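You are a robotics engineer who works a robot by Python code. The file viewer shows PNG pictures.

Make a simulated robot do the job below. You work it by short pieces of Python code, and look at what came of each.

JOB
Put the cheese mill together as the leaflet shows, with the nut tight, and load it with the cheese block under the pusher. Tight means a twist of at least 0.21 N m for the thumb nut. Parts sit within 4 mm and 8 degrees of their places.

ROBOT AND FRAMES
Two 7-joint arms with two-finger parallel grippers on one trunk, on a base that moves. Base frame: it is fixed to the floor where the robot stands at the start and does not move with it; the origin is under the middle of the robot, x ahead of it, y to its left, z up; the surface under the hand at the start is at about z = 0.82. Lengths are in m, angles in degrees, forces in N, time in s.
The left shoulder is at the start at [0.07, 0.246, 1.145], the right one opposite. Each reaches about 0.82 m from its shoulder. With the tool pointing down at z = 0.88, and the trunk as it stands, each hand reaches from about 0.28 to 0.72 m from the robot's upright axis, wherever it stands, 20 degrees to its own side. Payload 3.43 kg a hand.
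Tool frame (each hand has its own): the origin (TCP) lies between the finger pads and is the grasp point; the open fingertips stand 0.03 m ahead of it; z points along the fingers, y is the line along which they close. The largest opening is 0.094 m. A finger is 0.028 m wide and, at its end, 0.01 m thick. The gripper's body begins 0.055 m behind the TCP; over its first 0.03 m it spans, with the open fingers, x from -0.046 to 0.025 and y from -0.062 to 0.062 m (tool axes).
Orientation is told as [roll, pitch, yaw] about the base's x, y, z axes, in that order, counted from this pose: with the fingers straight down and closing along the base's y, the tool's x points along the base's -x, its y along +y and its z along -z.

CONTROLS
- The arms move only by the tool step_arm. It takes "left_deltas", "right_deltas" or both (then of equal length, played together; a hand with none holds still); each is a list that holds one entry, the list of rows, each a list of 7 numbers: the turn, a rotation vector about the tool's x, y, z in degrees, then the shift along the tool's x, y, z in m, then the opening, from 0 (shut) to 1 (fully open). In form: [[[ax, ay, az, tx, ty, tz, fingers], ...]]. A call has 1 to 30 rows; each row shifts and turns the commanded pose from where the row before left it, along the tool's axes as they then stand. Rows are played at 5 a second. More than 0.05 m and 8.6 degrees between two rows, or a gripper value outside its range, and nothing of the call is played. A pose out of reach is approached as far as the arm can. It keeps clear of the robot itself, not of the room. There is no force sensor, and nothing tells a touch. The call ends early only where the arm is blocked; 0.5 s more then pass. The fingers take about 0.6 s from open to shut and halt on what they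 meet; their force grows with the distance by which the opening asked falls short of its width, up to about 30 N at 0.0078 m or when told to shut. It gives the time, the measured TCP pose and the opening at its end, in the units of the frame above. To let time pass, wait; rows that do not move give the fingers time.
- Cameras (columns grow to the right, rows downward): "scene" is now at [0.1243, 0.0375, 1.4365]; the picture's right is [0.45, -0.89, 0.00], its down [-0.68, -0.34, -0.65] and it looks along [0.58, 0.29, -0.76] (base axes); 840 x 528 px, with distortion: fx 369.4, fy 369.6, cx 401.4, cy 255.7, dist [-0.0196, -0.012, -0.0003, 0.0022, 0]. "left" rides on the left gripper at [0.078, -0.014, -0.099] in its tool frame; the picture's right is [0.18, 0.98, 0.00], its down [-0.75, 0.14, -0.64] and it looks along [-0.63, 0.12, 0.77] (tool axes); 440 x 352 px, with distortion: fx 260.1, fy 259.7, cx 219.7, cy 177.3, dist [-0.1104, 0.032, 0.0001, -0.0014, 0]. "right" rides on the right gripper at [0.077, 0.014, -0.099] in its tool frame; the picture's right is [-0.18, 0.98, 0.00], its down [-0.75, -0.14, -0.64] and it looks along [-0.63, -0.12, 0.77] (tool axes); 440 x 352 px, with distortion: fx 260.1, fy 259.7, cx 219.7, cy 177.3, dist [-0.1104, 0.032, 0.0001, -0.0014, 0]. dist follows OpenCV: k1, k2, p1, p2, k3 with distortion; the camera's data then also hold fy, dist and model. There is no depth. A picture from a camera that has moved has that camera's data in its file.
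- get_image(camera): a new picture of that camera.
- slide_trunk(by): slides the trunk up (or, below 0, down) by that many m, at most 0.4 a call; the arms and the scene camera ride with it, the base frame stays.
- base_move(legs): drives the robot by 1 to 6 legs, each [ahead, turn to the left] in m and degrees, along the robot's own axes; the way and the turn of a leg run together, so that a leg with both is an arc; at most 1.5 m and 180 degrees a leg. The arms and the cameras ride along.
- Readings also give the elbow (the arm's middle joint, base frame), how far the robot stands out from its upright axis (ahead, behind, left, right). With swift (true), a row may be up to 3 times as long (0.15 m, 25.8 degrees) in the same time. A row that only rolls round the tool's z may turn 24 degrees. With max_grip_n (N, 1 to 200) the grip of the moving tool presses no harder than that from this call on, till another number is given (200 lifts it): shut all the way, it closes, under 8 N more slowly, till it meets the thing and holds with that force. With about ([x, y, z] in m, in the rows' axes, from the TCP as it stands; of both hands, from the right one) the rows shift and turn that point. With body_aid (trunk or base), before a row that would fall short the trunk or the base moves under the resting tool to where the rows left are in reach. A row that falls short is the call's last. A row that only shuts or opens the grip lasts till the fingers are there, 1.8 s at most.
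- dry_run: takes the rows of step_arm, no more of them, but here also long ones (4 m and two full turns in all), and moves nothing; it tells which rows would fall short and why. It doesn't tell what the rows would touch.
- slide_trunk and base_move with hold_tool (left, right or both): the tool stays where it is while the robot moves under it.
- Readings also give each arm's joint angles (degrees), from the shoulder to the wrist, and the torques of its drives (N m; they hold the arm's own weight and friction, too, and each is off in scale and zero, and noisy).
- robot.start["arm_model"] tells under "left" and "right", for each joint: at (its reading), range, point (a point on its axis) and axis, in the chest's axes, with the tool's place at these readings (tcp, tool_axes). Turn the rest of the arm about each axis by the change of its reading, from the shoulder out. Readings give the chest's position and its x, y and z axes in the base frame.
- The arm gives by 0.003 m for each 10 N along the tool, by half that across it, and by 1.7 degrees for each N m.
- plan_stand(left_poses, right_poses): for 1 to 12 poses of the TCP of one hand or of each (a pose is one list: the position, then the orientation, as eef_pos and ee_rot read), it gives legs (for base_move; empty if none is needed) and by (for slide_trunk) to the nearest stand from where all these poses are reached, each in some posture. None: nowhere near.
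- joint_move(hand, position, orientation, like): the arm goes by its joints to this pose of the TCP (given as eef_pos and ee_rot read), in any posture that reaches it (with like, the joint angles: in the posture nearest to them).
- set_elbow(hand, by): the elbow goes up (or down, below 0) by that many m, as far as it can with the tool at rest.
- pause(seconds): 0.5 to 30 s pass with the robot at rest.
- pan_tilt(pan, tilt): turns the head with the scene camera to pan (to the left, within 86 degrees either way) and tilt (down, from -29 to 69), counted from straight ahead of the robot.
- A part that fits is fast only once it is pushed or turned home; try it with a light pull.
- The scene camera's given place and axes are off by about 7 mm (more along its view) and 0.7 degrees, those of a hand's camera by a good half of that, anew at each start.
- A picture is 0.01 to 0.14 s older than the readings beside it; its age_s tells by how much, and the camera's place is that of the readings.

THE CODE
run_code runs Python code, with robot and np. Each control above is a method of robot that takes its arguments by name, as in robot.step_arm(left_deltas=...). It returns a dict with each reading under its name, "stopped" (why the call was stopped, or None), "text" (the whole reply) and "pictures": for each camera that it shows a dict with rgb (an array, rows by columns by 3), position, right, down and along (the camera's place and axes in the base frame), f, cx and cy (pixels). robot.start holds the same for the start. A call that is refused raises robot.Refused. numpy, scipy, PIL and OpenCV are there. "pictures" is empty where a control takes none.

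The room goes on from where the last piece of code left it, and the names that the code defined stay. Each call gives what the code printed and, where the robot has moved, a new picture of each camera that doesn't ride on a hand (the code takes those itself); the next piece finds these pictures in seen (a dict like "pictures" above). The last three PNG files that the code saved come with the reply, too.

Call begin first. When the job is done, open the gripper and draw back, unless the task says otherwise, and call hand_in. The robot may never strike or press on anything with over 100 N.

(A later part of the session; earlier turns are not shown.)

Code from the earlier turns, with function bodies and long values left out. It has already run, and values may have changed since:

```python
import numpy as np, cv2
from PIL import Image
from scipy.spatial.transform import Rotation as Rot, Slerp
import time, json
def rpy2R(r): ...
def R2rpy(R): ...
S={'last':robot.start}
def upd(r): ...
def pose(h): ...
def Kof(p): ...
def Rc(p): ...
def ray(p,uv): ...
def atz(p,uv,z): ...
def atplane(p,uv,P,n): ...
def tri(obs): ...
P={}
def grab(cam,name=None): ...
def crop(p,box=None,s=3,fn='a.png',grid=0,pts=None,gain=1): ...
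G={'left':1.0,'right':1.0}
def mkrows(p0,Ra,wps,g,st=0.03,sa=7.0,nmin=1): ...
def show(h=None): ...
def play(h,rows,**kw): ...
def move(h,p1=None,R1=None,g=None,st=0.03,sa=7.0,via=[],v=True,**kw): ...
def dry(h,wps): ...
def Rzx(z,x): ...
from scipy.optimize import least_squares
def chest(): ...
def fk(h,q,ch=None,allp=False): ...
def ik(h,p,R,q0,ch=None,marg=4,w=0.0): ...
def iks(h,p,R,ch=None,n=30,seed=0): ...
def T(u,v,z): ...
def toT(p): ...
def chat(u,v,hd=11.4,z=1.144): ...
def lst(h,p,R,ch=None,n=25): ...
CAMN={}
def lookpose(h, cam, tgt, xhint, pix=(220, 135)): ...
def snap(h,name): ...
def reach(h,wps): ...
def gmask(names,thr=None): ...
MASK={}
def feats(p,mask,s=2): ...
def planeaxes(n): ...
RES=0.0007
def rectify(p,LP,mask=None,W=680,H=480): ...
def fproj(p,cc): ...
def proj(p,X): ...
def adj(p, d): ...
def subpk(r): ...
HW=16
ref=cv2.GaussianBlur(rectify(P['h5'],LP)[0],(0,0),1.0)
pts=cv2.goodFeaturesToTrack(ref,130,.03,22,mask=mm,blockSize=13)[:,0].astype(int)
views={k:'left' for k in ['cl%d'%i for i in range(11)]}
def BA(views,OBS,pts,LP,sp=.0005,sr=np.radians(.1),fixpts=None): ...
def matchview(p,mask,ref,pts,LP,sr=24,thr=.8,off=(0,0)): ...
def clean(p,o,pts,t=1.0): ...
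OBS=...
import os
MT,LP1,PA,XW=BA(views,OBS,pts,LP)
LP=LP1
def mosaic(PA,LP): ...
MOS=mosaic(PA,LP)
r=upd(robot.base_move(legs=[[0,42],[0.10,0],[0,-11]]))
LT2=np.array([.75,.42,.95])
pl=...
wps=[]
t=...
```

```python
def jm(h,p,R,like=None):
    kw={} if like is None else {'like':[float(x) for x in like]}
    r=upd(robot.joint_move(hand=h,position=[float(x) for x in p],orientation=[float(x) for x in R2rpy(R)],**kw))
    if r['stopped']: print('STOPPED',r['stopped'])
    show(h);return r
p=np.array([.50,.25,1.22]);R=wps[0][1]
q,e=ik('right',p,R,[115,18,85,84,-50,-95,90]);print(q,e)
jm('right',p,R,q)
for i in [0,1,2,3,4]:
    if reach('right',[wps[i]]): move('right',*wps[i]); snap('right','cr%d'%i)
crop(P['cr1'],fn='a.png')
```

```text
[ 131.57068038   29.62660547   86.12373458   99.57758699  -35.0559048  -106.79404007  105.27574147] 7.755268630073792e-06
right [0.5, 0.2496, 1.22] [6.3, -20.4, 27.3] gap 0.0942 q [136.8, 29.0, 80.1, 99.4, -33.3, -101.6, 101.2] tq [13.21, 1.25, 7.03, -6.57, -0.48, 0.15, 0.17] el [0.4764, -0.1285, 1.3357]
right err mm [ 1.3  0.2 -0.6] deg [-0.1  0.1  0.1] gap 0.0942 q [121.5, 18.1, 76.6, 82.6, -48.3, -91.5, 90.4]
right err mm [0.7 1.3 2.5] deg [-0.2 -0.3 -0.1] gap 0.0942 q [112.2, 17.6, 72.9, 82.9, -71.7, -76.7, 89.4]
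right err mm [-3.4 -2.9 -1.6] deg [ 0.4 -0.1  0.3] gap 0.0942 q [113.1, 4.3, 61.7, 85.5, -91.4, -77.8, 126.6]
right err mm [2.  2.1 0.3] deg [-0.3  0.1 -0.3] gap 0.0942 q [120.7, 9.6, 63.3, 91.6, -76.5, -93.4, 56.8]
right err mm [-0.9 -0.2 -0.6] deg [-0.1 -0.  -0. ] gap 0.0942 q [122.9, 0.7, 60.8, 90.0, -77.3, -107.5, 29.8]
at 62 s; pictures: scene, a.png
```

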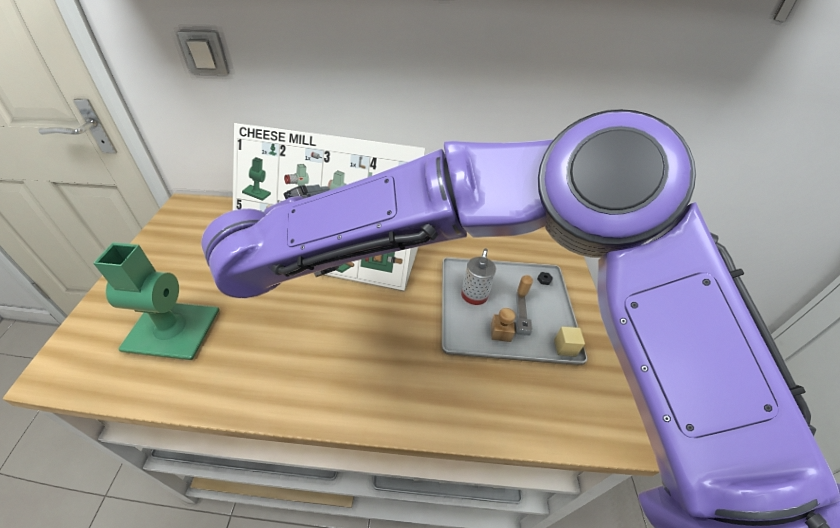

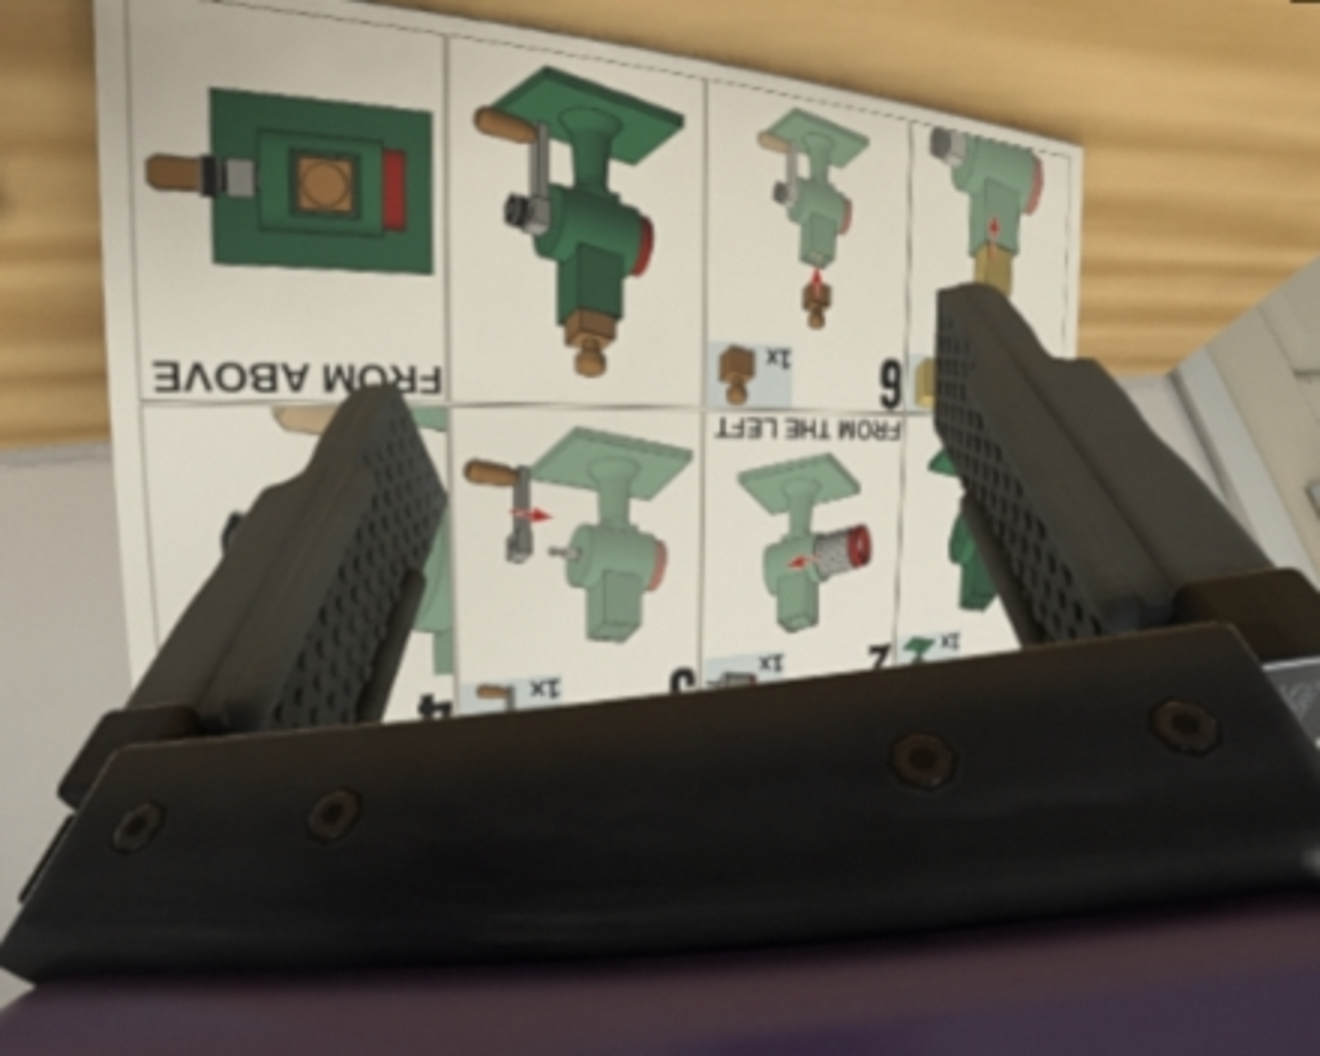

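```python
pl=[((.52,.30,1.20),LT2,(.3,-.5,.9)),((.55,.36,1.20),LT2,(0,0.3,1)),((.50,.40,1.16),LT2,(-.3,.9,0.4)),((.48,.36,1.15),LT2,(-.3,.9,-.1)),((.52,.36,1.12),LT2,(0,.2,1)),((.52,.26,1.15),LT2,(.5,-.8,0.3))]
for i,(c,t,x) in enumerate(pl):
    w=lookpose('right',np.array(c),t,x)
    if reach('right',[w]): move('right',*w); snap('right','cr%d'%(i+5))
```

```text
right err mm [0.  2.4 1.5] deg [ 0.1 -0.1 -0.1] gap 0.0942 q [123.8, -2.2, 61.7, 88.5, -81.4, -110.8, -0.3]
right err mm [ 0.7 -1.6 -0.3] deg [0.2 0.  0.1] gap 0.0942 q [121.1, 7.0, 59.9, 95.1, -109.1, -86.0, -61.4]
right err mm [-1.4 -0.8 -0.8] deg [-0.2  0.3  0.3] gap 0.0942 q [126.6, 6.9, 54.6, 99.2, -114.8, -65.8, -112.8]
right err mm [-0.6 -0.5 -1.8] deg [ 0.1 -0.2 -0. ] gap 0.0942 q [131.7, 15.4, 51.4, 107.7, -120.9, -49.3, -139.1]
right err mm [ 1.6 -0.9  0.6] deg [-0.2  0.1 -0.3] gap 0.0942 q [96.6, 4.1, 68.4, 88.1, -127.9, -114.1, -42.5]
right err mm [ 0.  -0.2  0.8] deg [ 0.2 -0.   0.2] gap 0.0942 q [80.0, 6.8, 104.3, 90.4, -99.7, -152.0, 31.1]
at 75 s; pictures: scene
```

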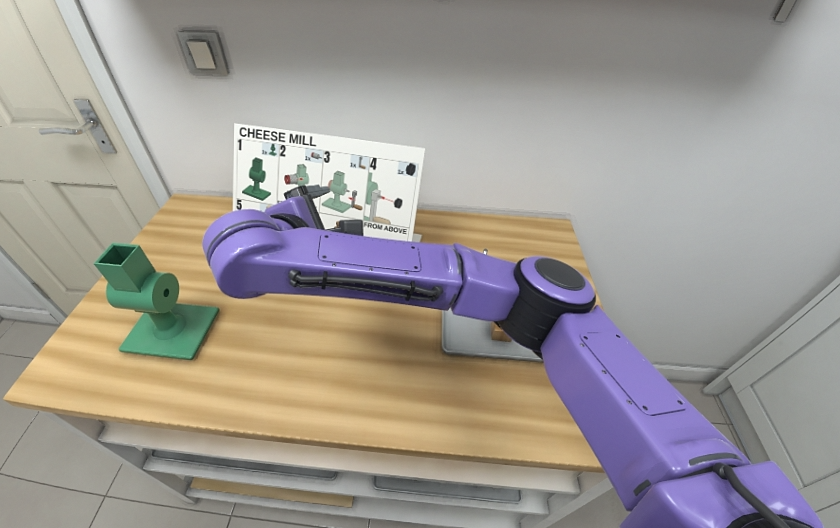

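```python
w=[((.55,.20,1.15),rpy2R([0,-20,40])),((.60,.02,1.08),rpy2R([0,-10,12]))]
if reach('right',w): move('right',*w[-1],via=w[:-1])
show('right');snap('right','t0')
LT=np.array([.76,.5,.95])
pl=[((.42,.58,1.25),LT,(0,0,-1)),((.48,.52,1.2),LT,(0,-1,-.2)),((.50,.52,1.2),LT,(0,-1,.8)),((.52,.52,1.2),LT,(0,0,1)),((.50,.50,1.2),LT,(0,.8,.8))]
wps=[lookpose('left',np.array(c),t,x) for c,t,x in pl]
for p,R in wps: print(p.round(3),R2rpy(R).round(0),(p-.19*R[:,2]).round(3))
reach('left',wps)
crop(P['t0'],fn='a.png')
```

```text
right err mm [-3.4  2.6  0.7] deg [ 0.2 -0.2 -0.2] gap 0.0942 q [112.0, 72.6, 88.1, 122.3, -41.3, -121.9, 108.7]
right [0.5966, 0.0226, 1.0807] [0.2, -10.2, 11.8] gap 0.0942 q [112.0, 72.6, 88.1, 122.3, -41.3, -121.9, 108.7] tq [10.97, -2.12, 7.68, -3.5, -0.36, 0.05, 0.2] el [0.4808, -0.2994, 1.1889]
[0.525 0.558 1.182] [ -6. -19. -13.] [0.47  0.592 1.361]
[0.575 0.532 1.116] [-57.  16.  59.] [0.453 0.638 1.217]
[0.583 0.528 1.104] [-63.  43.  82.] [0.424 0.61  1.168]
[0.593 0.512 1.097] [ -6.  74. 175.] [0.41  0.506 1.148]
[0.584 0.483 1.106] [ 50.  46. -89.] [0.44  0.394 1.191]
left hand would fall short: row 5 (row 5: the arm would meet the robot's body; short by 0.023 m and 43.0 degrees; another posture of the arm reaches the last pose; with body_aid the robot looks for a place from which the rows are in reach)
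at 80 s; pictures: scene, a.png
```

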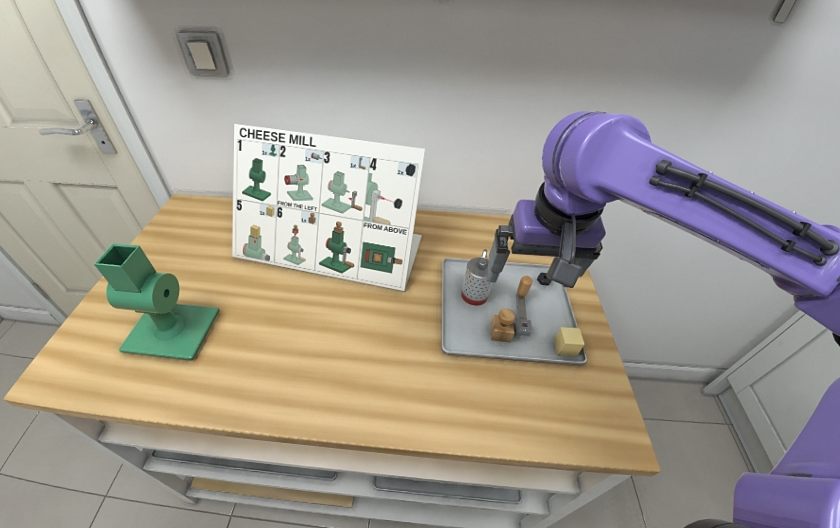

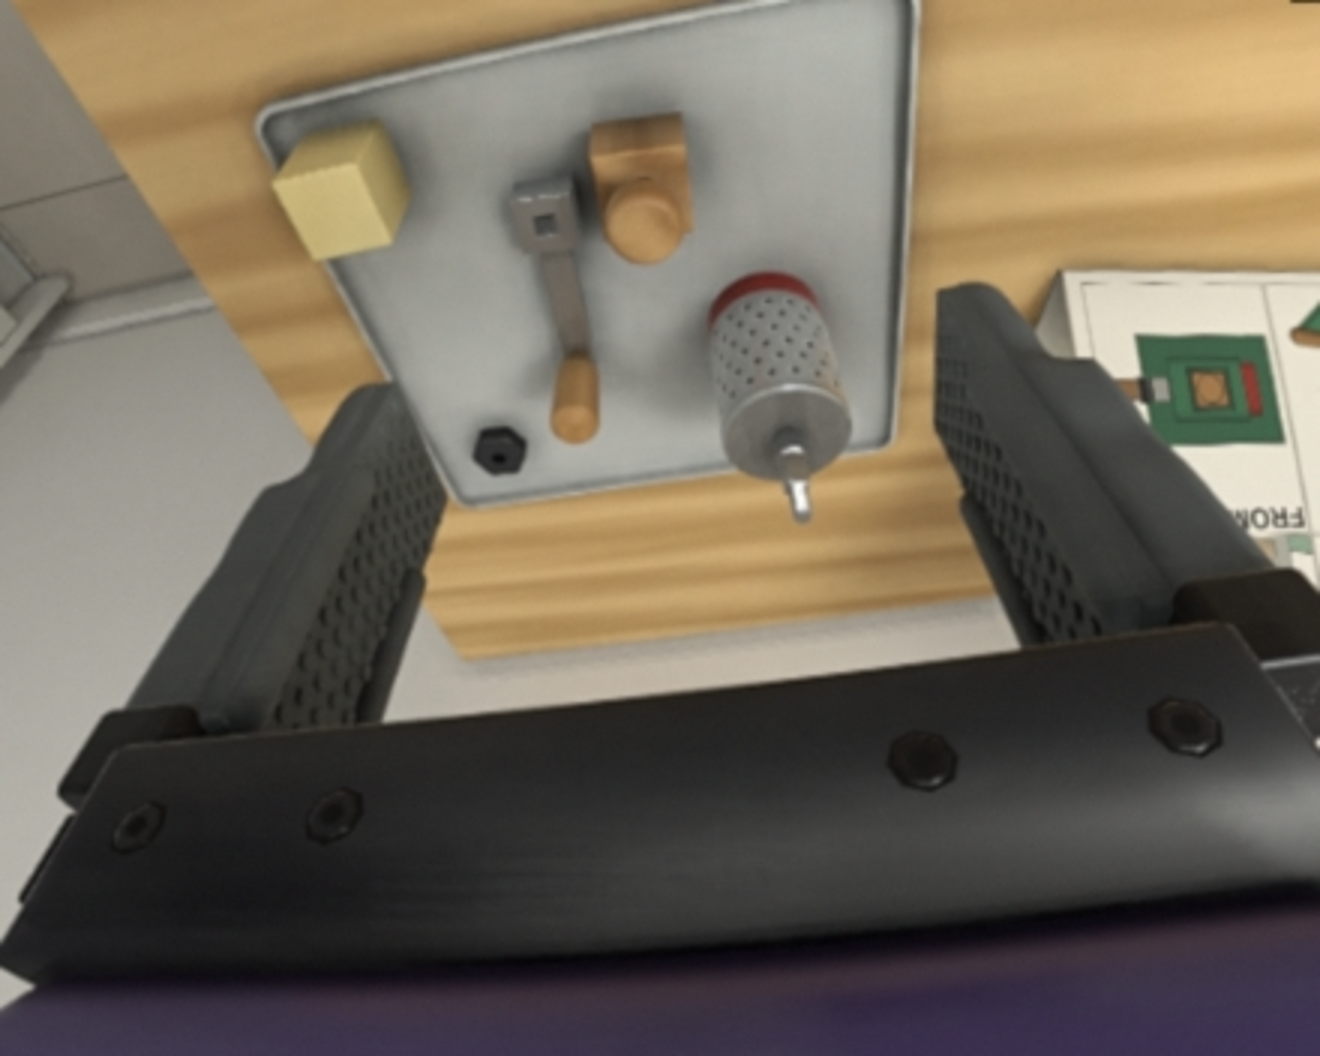

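```python
P['h7']=seen['scene']
LT=np.array([.76,.47,.95])
pl=[((.42,.55,1.28),LT,(0,0,-1)),((.48,.46,1.22),LT,(0,-1,-.2)),((.50,.46,1.23),LT,(0,-1,.8)),((.52,.46,1.22),LT,(0,0,1)),((.56,.46,1.18),LT,(0,.3,1)),((.52,.46,1.22),LT,(0,-.5,1)),((.48,.46,1.22),LT,(0,-1,0))]
wps=[lookpose('left',np.array(c),t,x) for c,t,x in pl]
for i,w in enumerate(wps):
    if reach('left',[w]): move('left',*w); snap('left','cl%d'%(i+11))
```

```text
left err mm [-2.4  1.5 -1.6] deg [0.3 0.1 0. ] gap 0.0942 q [144.9, -13.3, -21.7, 59.8, 71.3, -102.8, -22.8]
left err mm [ 0.7 -1.4  2.2] deg [-0.4  0.1  0.1] gap 0.0942 q [144.2, -8.1, -12.1, 81.8, 97.9, -78.2, 24.8]
left err mm [ 0.3  0.5 -0.1] deg [ 0.2  0.  -0. ] gap 0.0942 q [148.9, -6.8, -7.4, 95.1, 112.6, -63.3, 34.5]
left err mm [ 1.5 -0.2 -0.6] deg [-0.1 -0.3 -0.1] gap 0.0942 q [102.4, 47.4, 80.1, 109.3, 17.4, 49.5, 60.3]
left err mm [-1.  -0.3 -1.4] deg [0.  0.3 0. ] gap 0.0942 q [97.0, 33.6, 81.9, 98.7, 9.8, 68.4, 77.1]
left err mm [ 0.4 -1.4  1.2] deg [-0.1 -0.2  0.1] gap 0.0942 q [124.5, 45.7, 52.7, 101.7, 60.6, 8.2, 20.2]
left err mm [ 0.   1.3 -2.3] deg [-0.1  0.1 -0.2] gap 0.0942 q [143.6, 22.5, 17.8, 85.8, 50.2, -48.8, 33.9]
at 98 s; pictures: scene
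```

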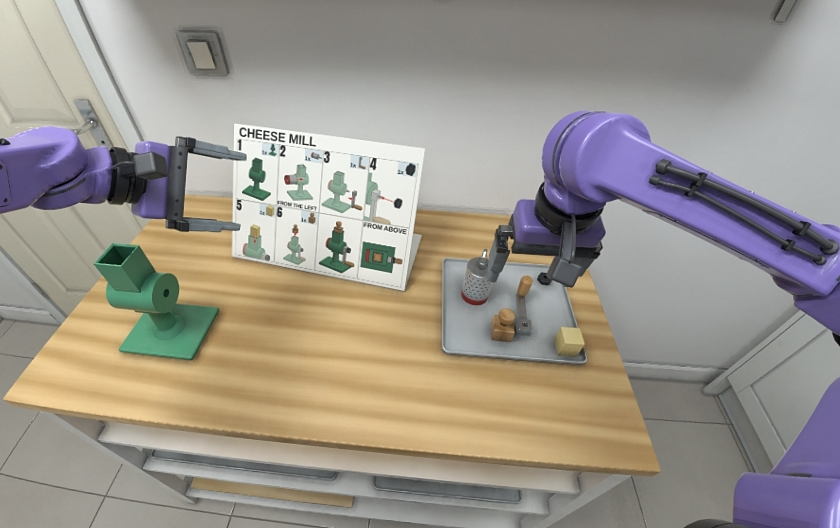

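```python
REF=cv2.GaussianBlur(MOS,(0,0),1.0)
mm=np.zeros(REF.shape,np.uint8);mm[45:432,105:660]=255
PTS=cv2.goodFeaturesToTrack(REF,130,.03,22,mask=mm,blockSize=13)[:,0].astype(int)
ex,ey=planeaxes(LP[1]);XL=LP[0]+((PTS[:,:1]-340)*ex+(PTS[:,1:]-240)*ey)*RES
views2={k:('left',0) for k in ['cl%d'%i for i in range(11)]};views2.update({k:('left',1) for k in ['cl%d'%i for i in range(11,18)]})
views2.update({k:('right',1) for k in ['cr%d'%i for i in range(11)]});views2.update(h5=('scene',0),s0=('scene',0),h3=('scene',0),h7=('scene',1))
OBS={k:clean(P[k],matchview(adj(P[k],MT[h]),MASK.get(h),REF,PTS,LP,sr=30),PTS,.6) for k,(h,g) in views2.items()};print({k:len(o) for k,o in OBS.items()})
def BA2(views,OBS,sp=.0005,sr=np.radians(.07)):
    cams=['left','right','scene'];ks=[k for k in views if len(OBS[k])>10];nv=len(ks)
    def world(x,g):
        Xw=LP[0]+x[21:24]+Rot.from_rotvec(x[18:21]).apply(XL-LP[0])*(1+x[24])
        if g: Xw=Rot.from_rotvec([0,0,x[27]]).apply(Xw)+[x[25],x[26],0]
        return Xw
    def res(x,det=False):
        W=[world(x,0),world(x,1)];dv=x[28:].reshape(-1,6);r=[];dd={}
        for i,k in enumerate(ks):
            h,g=views[k];ci=cams.index(h);js=list(OBS[k]);q=adj(P[k],x[6*ci:6*ci+6]+dv[i])
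            e=(proj(q,W[g][js])-np.array([OBS[k][j] for j in js])).ravel();dd[k]=e
            r.append(e/.15);r.append(dv[i]/np.r_[[sr]*3,[sp]*3])
        r.append(x[:18]/np.tile(np.r_[[.01]*3,[.006]*3],3))
        return dd if det else np.concatenate(r)
    s=least_squares(res,np.zeros(28+6*nv),method='lm',x_scale=1e-3,max_nfev=2000);x=s.x
    sd=np.sqrt(np.diag(np.linalg.inv(s.jac.T@s.jac)));dv=x[28:].reshape(-1,6);dd=res(x,True)
    for i,h in enumerate(cams): print(h,np.degrees(x[6*i:6*i+3]).round(2),(x[6*i+3:6*i+6]*1e3).round(1),'sd',np.degrees(sd[6*i:6*i+3]).round(2),(sd[6*i+3:6*i+6]*1e3).round(1))
    print('leaf',x[18:25].round(4),'drift',x[25:28].round(4),sd[25:28].round(4))
    for i,k in enumerate(ks): print(k,len(OBS[k]),'rms',dd[k].std().round(2),np.degrees(dv[i,:3]).round(2),(dv[i,3:]*1e3).round(1))
    return {h:x[6*i:6*i+6] for i,h in enumerate(cams)},x
t=time.time();MT2,xx=BA2(views2,OBS);print(time.time()-t)
```

```text
{'cl0': 67, 'cl1': 73, 'cl2': 52, 'cl3': 57, 'cl4': 74, 'cl5': 48, 'cl6': 63, 'cl7': 69, 'cl8': 66, 'cl9': 72, 'cl10': 75, 'cl11': 89, 'cl12': 79, 'cl13': 79, 'cl14': 84, 'cl15': 59, 'cl16': 86, 'cl17': 77, 'cr0': 84, 'cr1': 65, 'cr2': 65, 'cr3': 83, 'cr4': 82, 'cr5': 97, 'cr6': 79, 'cr7': 74, 'cr8': 80, 'cr9': 75, 'cr10': 81, 'h5': 123, 's0': 123, 'h3': 121, 'h7': 123}
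left [0.05 0.06 0.07] [1.9 6.  6.5] sd [0.02 0.03 0.06] [0.2 0.2 0.7]
right [-0.19 -0.35 -0.32] [-0.9  1.2  7.7] sd [0.02 0.03 0.06] [0.2 0.2 0.6]
scene [ 0.28  1.53 -0.15] [ 3.7 -0.1 -3.6] sd [0.05 0.05 0.07] [0.6 0.6 1.3]
leaf [-0.0001 -0.0003 -0.0007  0.0006 -0.0001  0.0004  0.002 ] drift [ 0.001  -0.      0.0004] [0.0003 0.0004 0.0006]
cl0 67 rms 0.05 [-0.    0.03  0.17] [ 0.4  0.2 -0.7]
cl1 73 rms 0.04 [ 0.01 -0.12  0.09] [-0.9 -0.1  0.5]
cl2 52 rms 0.05 [-0.01  0.01 -0.05] [ 0.7  0.3 -0.2]
cl3 57 rms 0.05 [ 0.03 -0.03  0.04] [ 0.  -0.2 -0.3]
cl4 74 rms 0.06 [-0.01  0.07 -0.02] [-0.1 -0.6 -1. ]
cl5 48 rms 0.06 [-0.02  0.01  0.06] [-0.7  0.2 -0.5]
cl6 63 rms 0.05 [-0.04 -0.05 -0.03] [-1.3  0.   0.6]
cl7 69 rms 0.04 [ 0.03 -0.    0.01] [-0.1 -0.4  0.6]
cl8 66 rms 0.05 [-0.05  0.02 -0.03] [ 0.6  1.2 -0.5]
cl9 72 rms 0.04 [ 0.04  0.04 -0.01] [-0.1 -0.  -0.4]
cl10 75 rms 0.05 [ 0.    0.04 -0.13] [0.7 0.3 0.1]
cl11 89 rms 0.07 [ 0.07  0.03 -0.08] [ 0.2 -0.3  0.3]
cl12 79 rms 0.07 [ 0.02 -0.09  0.09] [-0.1 -0.   0.4]
cl13 79 rms 0.06 [ 0.02 -0.02  0.  ] [-0.3 -0.5 -0.2]
cl14 84 rms 0.05 [-0.02  0.05 -0.  ] [ 0.7 -0.2  0.5]
cl15 59 rms 0.05 [0.01 0.11 0.06] [ 0.5  0.3 -0.3]
cl16 86 rms 0.06 [ 0.01  0.02 -0.06] [ 0.7 -0.3  0.3]
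cl17 77 rms 0.06 [-0.1  -0.11 -0.12] [-0.9  0.1  0.7]
cr0 84 rms 0.09 [ 0.13 -0.03 -0.02] [ 0.7 -0.8  0.1]
cr1 65 rms 0.09 [0.02 0.07 0.05] [ 1.2  0.9 -0.9]
cr2 65 rms 0.08 [-0.06 -0.05 -0.02] [-0.4 -1.3  0.5]
cr3 83 rms 0.09 [ 0.1  -0.06  0.02] [ 0.3 -0.4  0.2]
cr4 82 rms 0.08 [-0.02  0.14 -0.03] [ 1.1 -0.3  0.6]
cr5 97 rms 0.08 [-0.02 -0.06  0.06] [-0.8  0.2  0.2]
cr6 79 rms 0.08 [-0.07  0.07  0.09] [-0.1  0.6  0.5]
cr7 74 rms 0.07 [-0.01 -0.01 -0.01] [-0.9  0.3 -0.1]
cr8 80 rms 0.08 [ 0.05 -0.06  0.11] [-0.4  0.3 -0.3]
cr9 75 rms 0.09 [-0.02 -0.04 -0.17] [-0.2  0.5 -0.2]
cr10 81 rms 0.08 [-0.12  0.02 -0.09] [-0.6  0.  -0.5]
h5 123 rms 0.06 [-0.01  0.01 -0.01] [-0.1  0.1 -0.1]
s0 123 rms 0.06 [-0.03  0.02  0.01] [-0.1  0.1  0. ]
h3 121 rms 0.06 [ 0.03 -0.01  0.01] [ 0.3 -0.  -0.4]
h7 123 rms 0.06 [ 0.02  0.01 -0.01] [-0.  -0.1  0.4]
7.802079916000366
at 98 s; pictures: none, as the robot has not moved
```

```python
MT=MT2
# average nominal mounts
for h,pre in (('left','cl'),('right','cr')):
    ps=[P[k] for k in P if k.startswith(pre)]
    tp=np.array([p['tool'][1].T@(p['position']-p['tool'][0]) for p in ps]);Rs=Rot.from_matrix([p['tool'][1].T@Rc(p) for p in ps])
    print(h,tp.mean(0).round(4),tp.std(0).round(4),np.degrees((Rs*Rs.mean().inv()).as_rotvec().std(0)).round(2))
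    CAMN[h]=(tp.mean(0),Rs.mean().as_matrix())
CAMT={}
for h in CAMN:
    q=dict(P['cl0' if h=='left' else 'cr0']);q['position']=CAMN[h][0];q['right'],q['down'],q['along']=CAMN[h][1].T
    CAMT[h]=adj(q,MT[h]);print(h,CAMT[h]['position'])
def intool(p):
    q=dict(CAMT[p['hand']]);q['rgb']=p['rgb'];return q
def snap(h,name=None):
    p=adj(grab(h),MT[h]);p['hand']=h
    if h!='scene':
        p['tool_read']=pose(h)
        R=Rc(p)@Rc(CAMT[h]).T;p['tool']=(p['position']-R@CAMT[h]['position'],R)
    if name:Q[name]=p
    return p
Q={}
a=crop(P['cl11'],box=(95,75,155,165),s=8,fn=None,grid=10,gain=1.6);b=crop(P['cl11'],box=(275,105,335,195),s=8,fn=None,grid=10,gain=1.6)
Image.fromarray(np.hstack([a,b])).save('a.png')
a=crop(P['t0'],box=(100,110,160,200),s=8,fn=None,grid=10,gain=1.6);b=crop(P['t0'],box=(295,80,355,170),s=8,fn=None,grid=10,gain=1.6)
Image.fromarray(np.hstack([a,b])).save('b.png')
```

```text
left [ 0.0775 -0.0145 -0.0983] [0.0011 0.0015 0.001 ] [0.08 0.07 0.07]
right [ 0.0772  0.0152 -0.0991] [0.001  0.0015 0.001 ] [0.08 0.06 0.09]
left [ 0.06923297 -0.01104459 -0.09716366]
right [ 0.07160486  0.01323096 -0.09401591]
at 98 s; pictures: a.png, b.png
```

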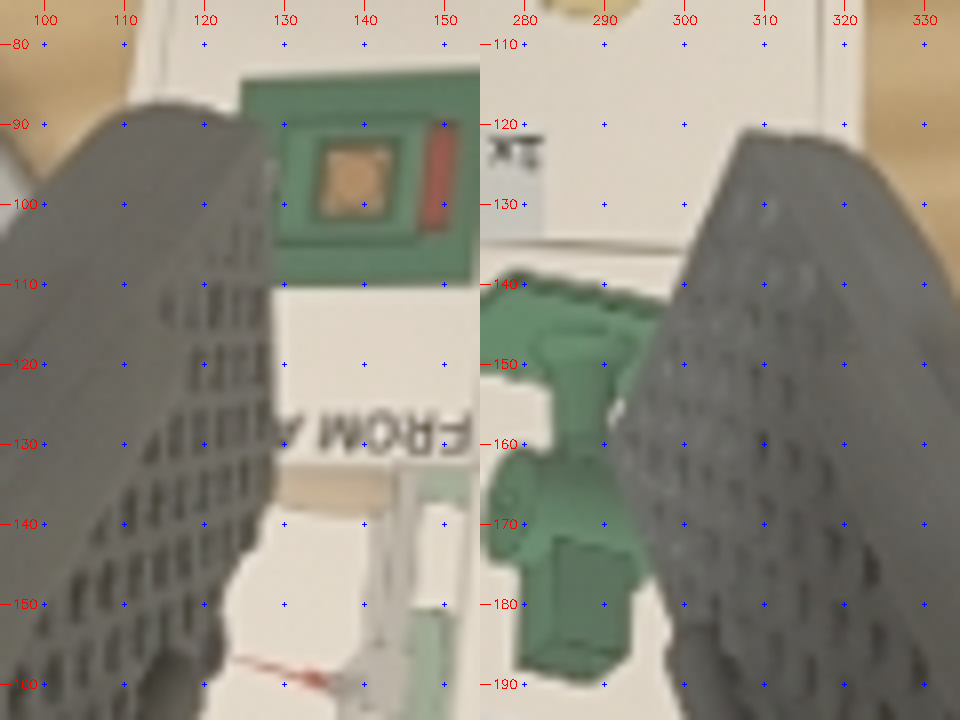

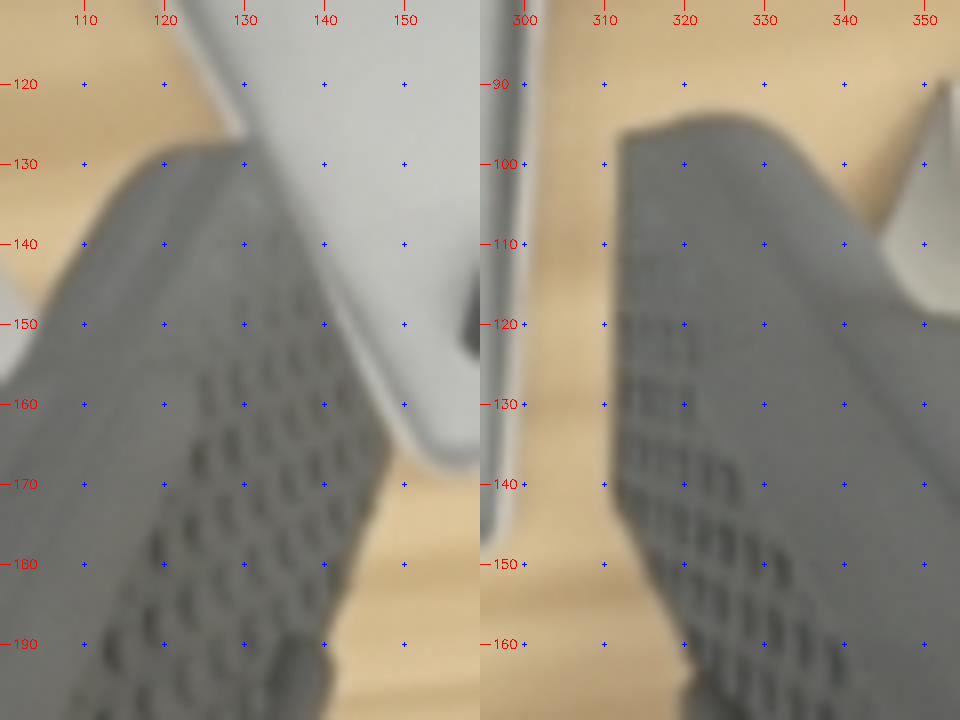

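```python
for h,s in (('left',-1),('right',1)):
    q=dict(P['cl0' if h=='left' else 'cr0']);q['position']=np.array([.0775,s*.0144,-.0987]);q['right'],q['down'],q['along']=CAMN[h][1].T
    CAMT[h]=adj(q,MT[h]);print(h,CAMT[h]['position'])
L=[(128.3,90),(129,138),(307.5,120.8),(291,161)];Rr=[(131,127),(148.8,165),(312,96),(311,142)]
for a,b,y in zip(L,Rr,[-1,-1,1,1]):
    print(tri([(CAMT['left'],a),(CAMT['right'],b)]),atplane(CAMT['left'],a,[0,y*.0471,0],np.array([0,1,0])).round(4),atplane(CAMT['right'],b,[0,y*.0471,0],np.array([0,1,0])).round(4))
for i in range(3):
    r=upd(robot.pause(seconds=.5));p=snap('right');print(r['right_eef_pos'],p['tool'][0].round(4),r['right_ee_rot'],R2rpy(p['tool'][1]).round(2),r['robot x, y, heading'],fk('right',r['right_joint angles'])[0].round(4))
for i in range(8):
    r=play('right',[[0,0,0,0,0.001*(1 if i<4 else -1),0,1]]);p=snap('right');r2=upd(robot.pause(seconds=.5))
    print(r['right_eef_pos'],r2['right_eef_pos'],p['tool'][0].round(4),r['robot x, y, heading'],r['chest position'],fk('right',r['right_joint angles'],(np.array([.078,.064,1.144]),Rot.from_euler('z',28.85,degrees=True).as_matrix()))[0].round(4))
```

```text
left [ 0.06919726 -0.01092135 -0.09754842]
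right [ 0.07188359  0.0124651  -0.09361575]
(array([ 0.01604617, -0.04557184,  0.02371566]), [[-0.0, -0.5], [0.2, 0.5]]) [ 0.0134 -0.0471  0.0291] [ 0.0148 -0.0471  0.0268]
(array([-0.01198507, -0.04648139,  0.02610896]), [[0.1, -2.1], [0.5, 1.9]]) [-0.0146 -0.0471  0.028 ] [-0.0117 -0.0471  0.0278]
(array([0.01651987, 0.04570138, 0.02336812]), [[0.1, -0.7], [0.2, 0.8]]) [0.0149 0.0471 0.0261] [0.0144 0.0471 0.0287]
(array([-0.00900488,  0.04562582,  0.0222216 ]), [[0.0, -0.8], [0.2, 0.8]]) [-0.0113  0.0471  0.0249] [-0.0124  0.0471  0.0279]
[0.597, 0.0226, 1.0802] [0.5959 0.0224 1.081 ] [0.2, -10.1, 11.8] [ 0.16 -9.98 11.72] [0.0768, 0.063, 28.7] [0.5968 0.0231 1.0804]
[0.5969, 0.0226, 1.0803] [0.5959 0.0225 1.081 ] [0.2, -10.1, 11.8] [ 0.16 -9.98 11.72] [0.0768, 0.063, 28.7] [0.5968 0.0231 1.0804]
[0.5969, 0.0227, 1.0803] [0.5958 0.0225 1.081 ] [0.2, -10.1, 11.8] [ 0.16 -9.98 11.72] [0.0768, 0.063, 28.7] [0.5967 0.0231 1.0805]
[0.5969, 0.0227, 1.0803] [0.5964, 0.0244, 1.0799] [0.5958 0.0225 1.081 ] [0.0768, 0.063, 28.7] [0.0781, 0.0647, 1.1443] [0.5966 0.0221 1.0803]
[0.597, 0.0235, 1.08] [0.5972, 0.0236, 1.0799] [0.598  0.0247 1.0806] [0.0768, 0.063, 28.7] [0.0781, 0.0647, 1.1443] [0.5976 0.0229 1.0801]
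[0.5974, 0.0245, 1.0797] [0.5975, 0.0246, 1.0796] [0.5973 0.0249 1.0813] [0.0768, 0.063, 28.7] [0.0781, 0.0647, 1.1443] [0.5975 0.024  1.0796]
[0.5984, 0.0251, 1.0796] [0.5985, 0.0253, 1.0795] [0.5974 0.0253 1.0807] [0.0768, 0.063, 28.7] [0.0781, 0.0647, 1.1443] [0.5975 0.0251 1.0793]
[0.5991, 0.0251, 1.079] [0.5991, 0.025, 1.079] [0.5973 0.0261 1.0794] [0.0768, 0.063, 28.7] [0.0781, 0.0647, 1.1443] [0.5981 0.0246 1.0793]
[0.5983, 0.0234, 1.0791] [0.5984, 0.0233, 1.0791] [0.599  0.0242 1.0803] [0.0768, 0.063, 28.7] [0.0781, 0.0647, 1.1443] [0.5985 0.0235 1.0792]
[0.5994, 0.0222, 1.0807] [0.5996, 0.022, 1.0809] [0.5998 0.0236 1.0807] [0.0768, 0.063, 28.7] [0.0781, 0.0648, 1.1443] [0.5992 0.0225 1.08  ]
[0.5991, 0.022, 1.0804] [0.5992, 0.0218, 1.0804] [0.599  0.0229 1.081 ] [0.0768, 0.063, 28.7] [0.0781, 0.0648, 1.1443] [0.5996 0.0213 1.0793]
at 108 s; pictures: scene
```

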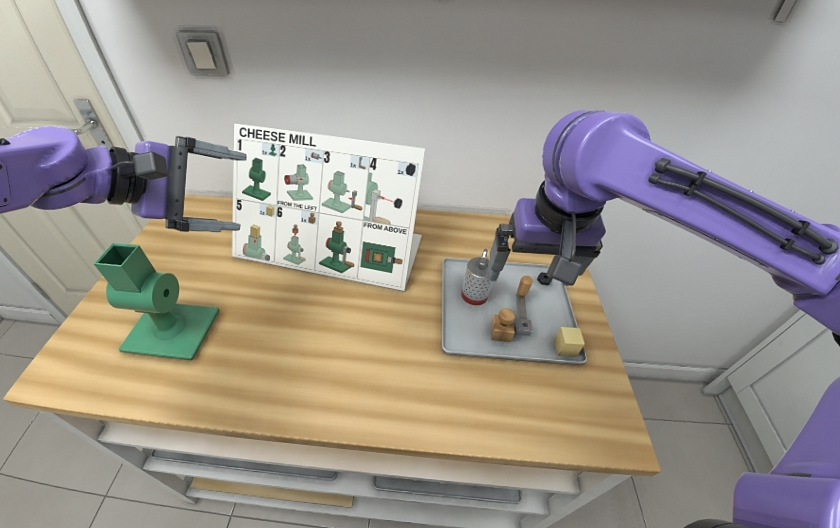

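```python
def shift(a,b,box):
    x0,y0,x1,y1=box;g=lambda p:cv2.cvtColor(p['rgb'],cv2.COLOR_RGB2GRAY).astype(np.float32)
    A=g(a)[y0:y1,x0:x1];B=g(b);W=np.array([[1,0,x0],[0,1,y0]],np.float32)
    q,mx=subpk(cv2.matchTemplate(B,A,cv2.TM_CCOEFF_NORMED));W[:,2]=q
    _,W=cv2.findTransformECC(A,B,W,cv2.MOTION_TRANSLATION,(3,50,1e-5),None,3);return W[:,2]-[x0,y0]
p0=snap('right')
for i in range(5):
    r=play('right',[[0,0,0,0,0,0,1]]);p=snap('right');print('zero',r['right_eef_pos'],shift(p0,p,(160,30,290,150)).round(2))
for d in [.002,-.002,.002,-.002,.002,-.002,.01,-.01,.01,-.01]:
    r=play('right',[[0,0,0,0,d,0,1]]);p=snap('right');print(d,r['right_eef_pos'],shift(p0,p,(160,30,290,150)).round(2))
```

```text
zero [0.5992, 0.0218, 1.0804] [ 0.02 -0.02]
zero [0.5992, 0.0218, 1.0804] [ 0.02 -0.02]
zero [0.5992, 0.0218, 1.0804] [ 0.01 -0.01]
zero [0.5992, 0.0218, 1.0804] [ 0.02 -0.01]
zero [0.5992, 0.0218, 1.0804] [-0.   -0.01]
0.002 [0.5982, 0.0224, 1.081] [-0.52  0.11]
-0.002 [0.5992, 0.0212, 1.0802] [0.12 0.47]
0.002 [0.5977, 0.0229, 1.0798] [-1.09  0.82]
-0.002 [0.5985, 0.0217, 1.0788] [0.01 0.41]
0.002 [0.6005, 0.023, 1.08] [-0.47  0.5 ]
-0.002 [0.5998, 0.0218, 1.0796] [ 0.08 -0.02]
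0.01 [0.5986, 0.0315, 1.0795] [-6.48  1.95]
-0.01 [0.5983, 0.0216, 1.0788] [-0.1   1.15]
0.01 [0.5964, 0.0314, 1.0784] [-6.44  2.55]
-0.01 [0.5973, 0.0204, 1.08] [0.69 1.02]
at 116 s; pictures: scene
```

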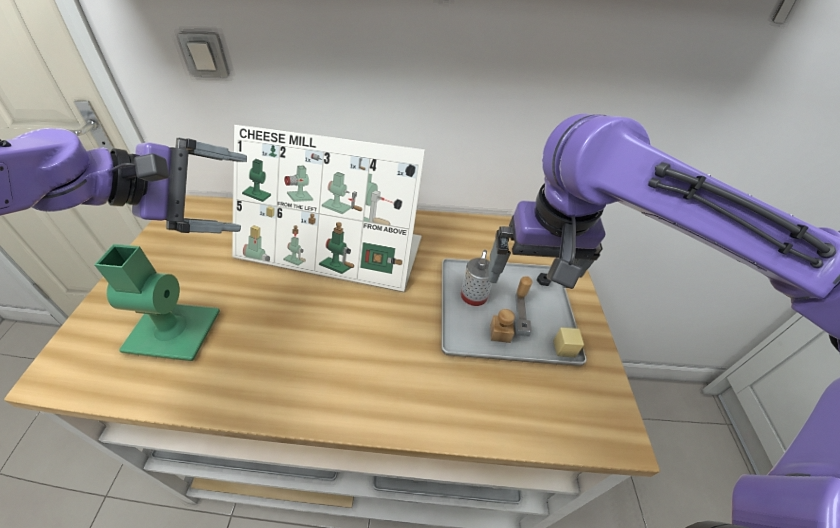

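```python
print(S['last']['text'])
C={h:pose(h) for h in G}
def integ(h,rows):
    p,R=C[h]
    for r in rows:
        p=p+R@np.array(r[3:6]);R=R@Rot.from_rotvec(np.radians(r[:3])).as_matrix()
    C[h]=(p,R)
def blend(h,a):
    p,R=C[h];pm,Rm=pose(h);C[h]=(p+a*(pm-p),Rot.from_rotvec(a*Rot.from_matrix(Rm@R.T).as_rotvec()).as_matrix()@R)
def move(h,p1=None,R1=None,g=None,st=0.03,sa=7.0,via=[],v=True,a=0.25,nmin=1,**kw):
    p,R=C[h]
    if p1 is None:p1=p
    if R1 is None:R1=R
    p1=np.array(p1,float)
    if g is not None: G[h]=g
    rows=mkrows(p,R,list(via)+[(p1,R1)],G[h],st,sa,nmin);bad=False
    for i in range(0,len(rows),30):
        r=upd(robot.step_arm(**{h+'_deltas':[rows[i:i+30]]},**kw));integ(h,rows[i:i+30])
        if r['stopped'] or 'out of reach' in r['text']:
            print('!!',r['stopped'],[l for l in r['text'].split('\n') if 'reach' in l or 'block' in l]);C[h]=pose(h);bad=True;break
    p,R=pose(h)
    if a and not bad: blend(h,a)
    if v: print(h,'err',((p-p1)*1000).round(1),np.degrees(Rot.from_matrix(R@R1.T).as_rotvec()).round(1),'gap',r[h+'_finger_gap'],'q',np.round(r[h+'_joint angles']).astype(int),'el',np.round(r[h+'_elbow'],2),'trunk',r['chest position'][2])
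    if bad: raise RuntimeError('move fell short')
    return r
_jm=jm
def jm(h,p,R,like=None):
    r=_jm(h,p,R,like);C[h]=pose(h);return r
for n,uv in dict(drumtop=(262,143),nut=(166,150),hub=(181,74),push=(214,73),ch=(110,70)).items():
    print(n,atz(adj(P['t0'],MT['right']),uv,dict(drumtop=.91,nut=.838,hub=.842,push=.895,ch=.87)[n]).round(3))
```

```text
clock: 116.0
left_eef_pos: [0.5685, 0.4842, 1.1311]
left_ee_rot: [-55.9, 19.7, 68.3]
left_finger_gap: 0.0942
left_joint angles: [143.3, 22.6, 17.9, 85.9, 50.2, -48.6, 33.5]
left_joint torques: [17.62, -1.94, 5.56, -6.07, 0.59, 0.18, 0.1]
left_elbow: [0.132, 0.4944, 1.3508]
right_eef_pos: [0.5973, 0.0204, 1.08]
right_ee_rot: [0.2, -10.2, 11.8]
right_finger_gap: 0.0942
right_joint angles: [109.2, 72.9, 90.5, 122.3, -41.9, -122.5, 108.7]
right_joint torques: [11.13, -1.75, 7.62, -3.16, -0.31, 0.08, 0.08]
right_elbow: [0.4797, -0.3013, 1.1859]
right joints allow a turn about the tool's z of: [70.0, -310.0]
trunk travel left (down, up): [-0.725, 0.115]
robot x, y, heading: [0.0768, 0.063, 28.7]
stands out: [0.686, 0.272, 0.419, 0.582]
chest position: [0.0776, 0.063, 1.1468]
chest axes: [[0.8757, 0.4829, 0.0002], [-0.4829, 0.8757, 0.0004], [0.0001, -0.0004, 1.0]]
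head pan, tilt: [-12.0, 45.1]
drumtop [0.737 0.084 0.91 ]
nut [ 0.818 -0.06   0.838]
hub [ 0.677 -0.022  0.842]
push [0.647 0.021 0.895]
ch [ 0.655 -0.102  0.87 ]
at 116 s; pictures: none, as the robot has not moved
```

```python
D0=np.array([.737,.084,0])
for i,(yaw,back,z) in enumerate([(12,.05,1.02),(12,0.0,.985),(55,0,.985),(100,0,.985),(-35,0,.985)]):
    R=rpy2R([0,0,yaw]);p=D0+[0,0,z]+R[:,0]*back
    if reach('right',[(p,R)]): move('right',p,R);snap('right','d%d'%i)
Image.fromarray(np.vstack([np.hstack([crop(Q['d%d'%i],box=(140,60,310,230),s=4,fn=None,grid=20) for i in r]) for r in ((1,2),(3,4))])).save('a.png')
crop(Q['d0'],fn='b.png')
```

```text
right err [ 0.7 -1.1  0.3] [-0.4 -0.1 -0.2] gap 0.0942 q [ 100   55   88   92  -45 -117   94] el [ 0.53 -0.22  1.18] trunk 1.1472
right err [ 0.6  0.5 -0.2] [-0.5  0.3 -0.1] gap 0.0942 q [  95   48   88   78  -50 -113   84] el [ 0.54 -0.18  1.16] trunk 1.1456
right err [ 2.2 -0.5 -0.4] [-0.2  0.3 -0. ] gap 0.0942 q [  89   48   96   78  -52 -117   43] el [ 0.54 -0.19  1.15] trunk 1.1448
right err [-0.9  0.8 -1.2] [-0.2  0.3  0.2] gap 0.0942 q [  84   48  104   78  -54 -122    1] el [ 0.54 -0.18  1.13] trunk 1.1454
right err [-1.1  0.4 -0.1] [-0.1  0.1  0.2] gap 0.0942 q [ 100   48   80   79  -48 -108  128] el [ 0.54 -0.19  1.18] trunk 1.1457
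at 128 s; pictures: scene, a.png, b.png
```

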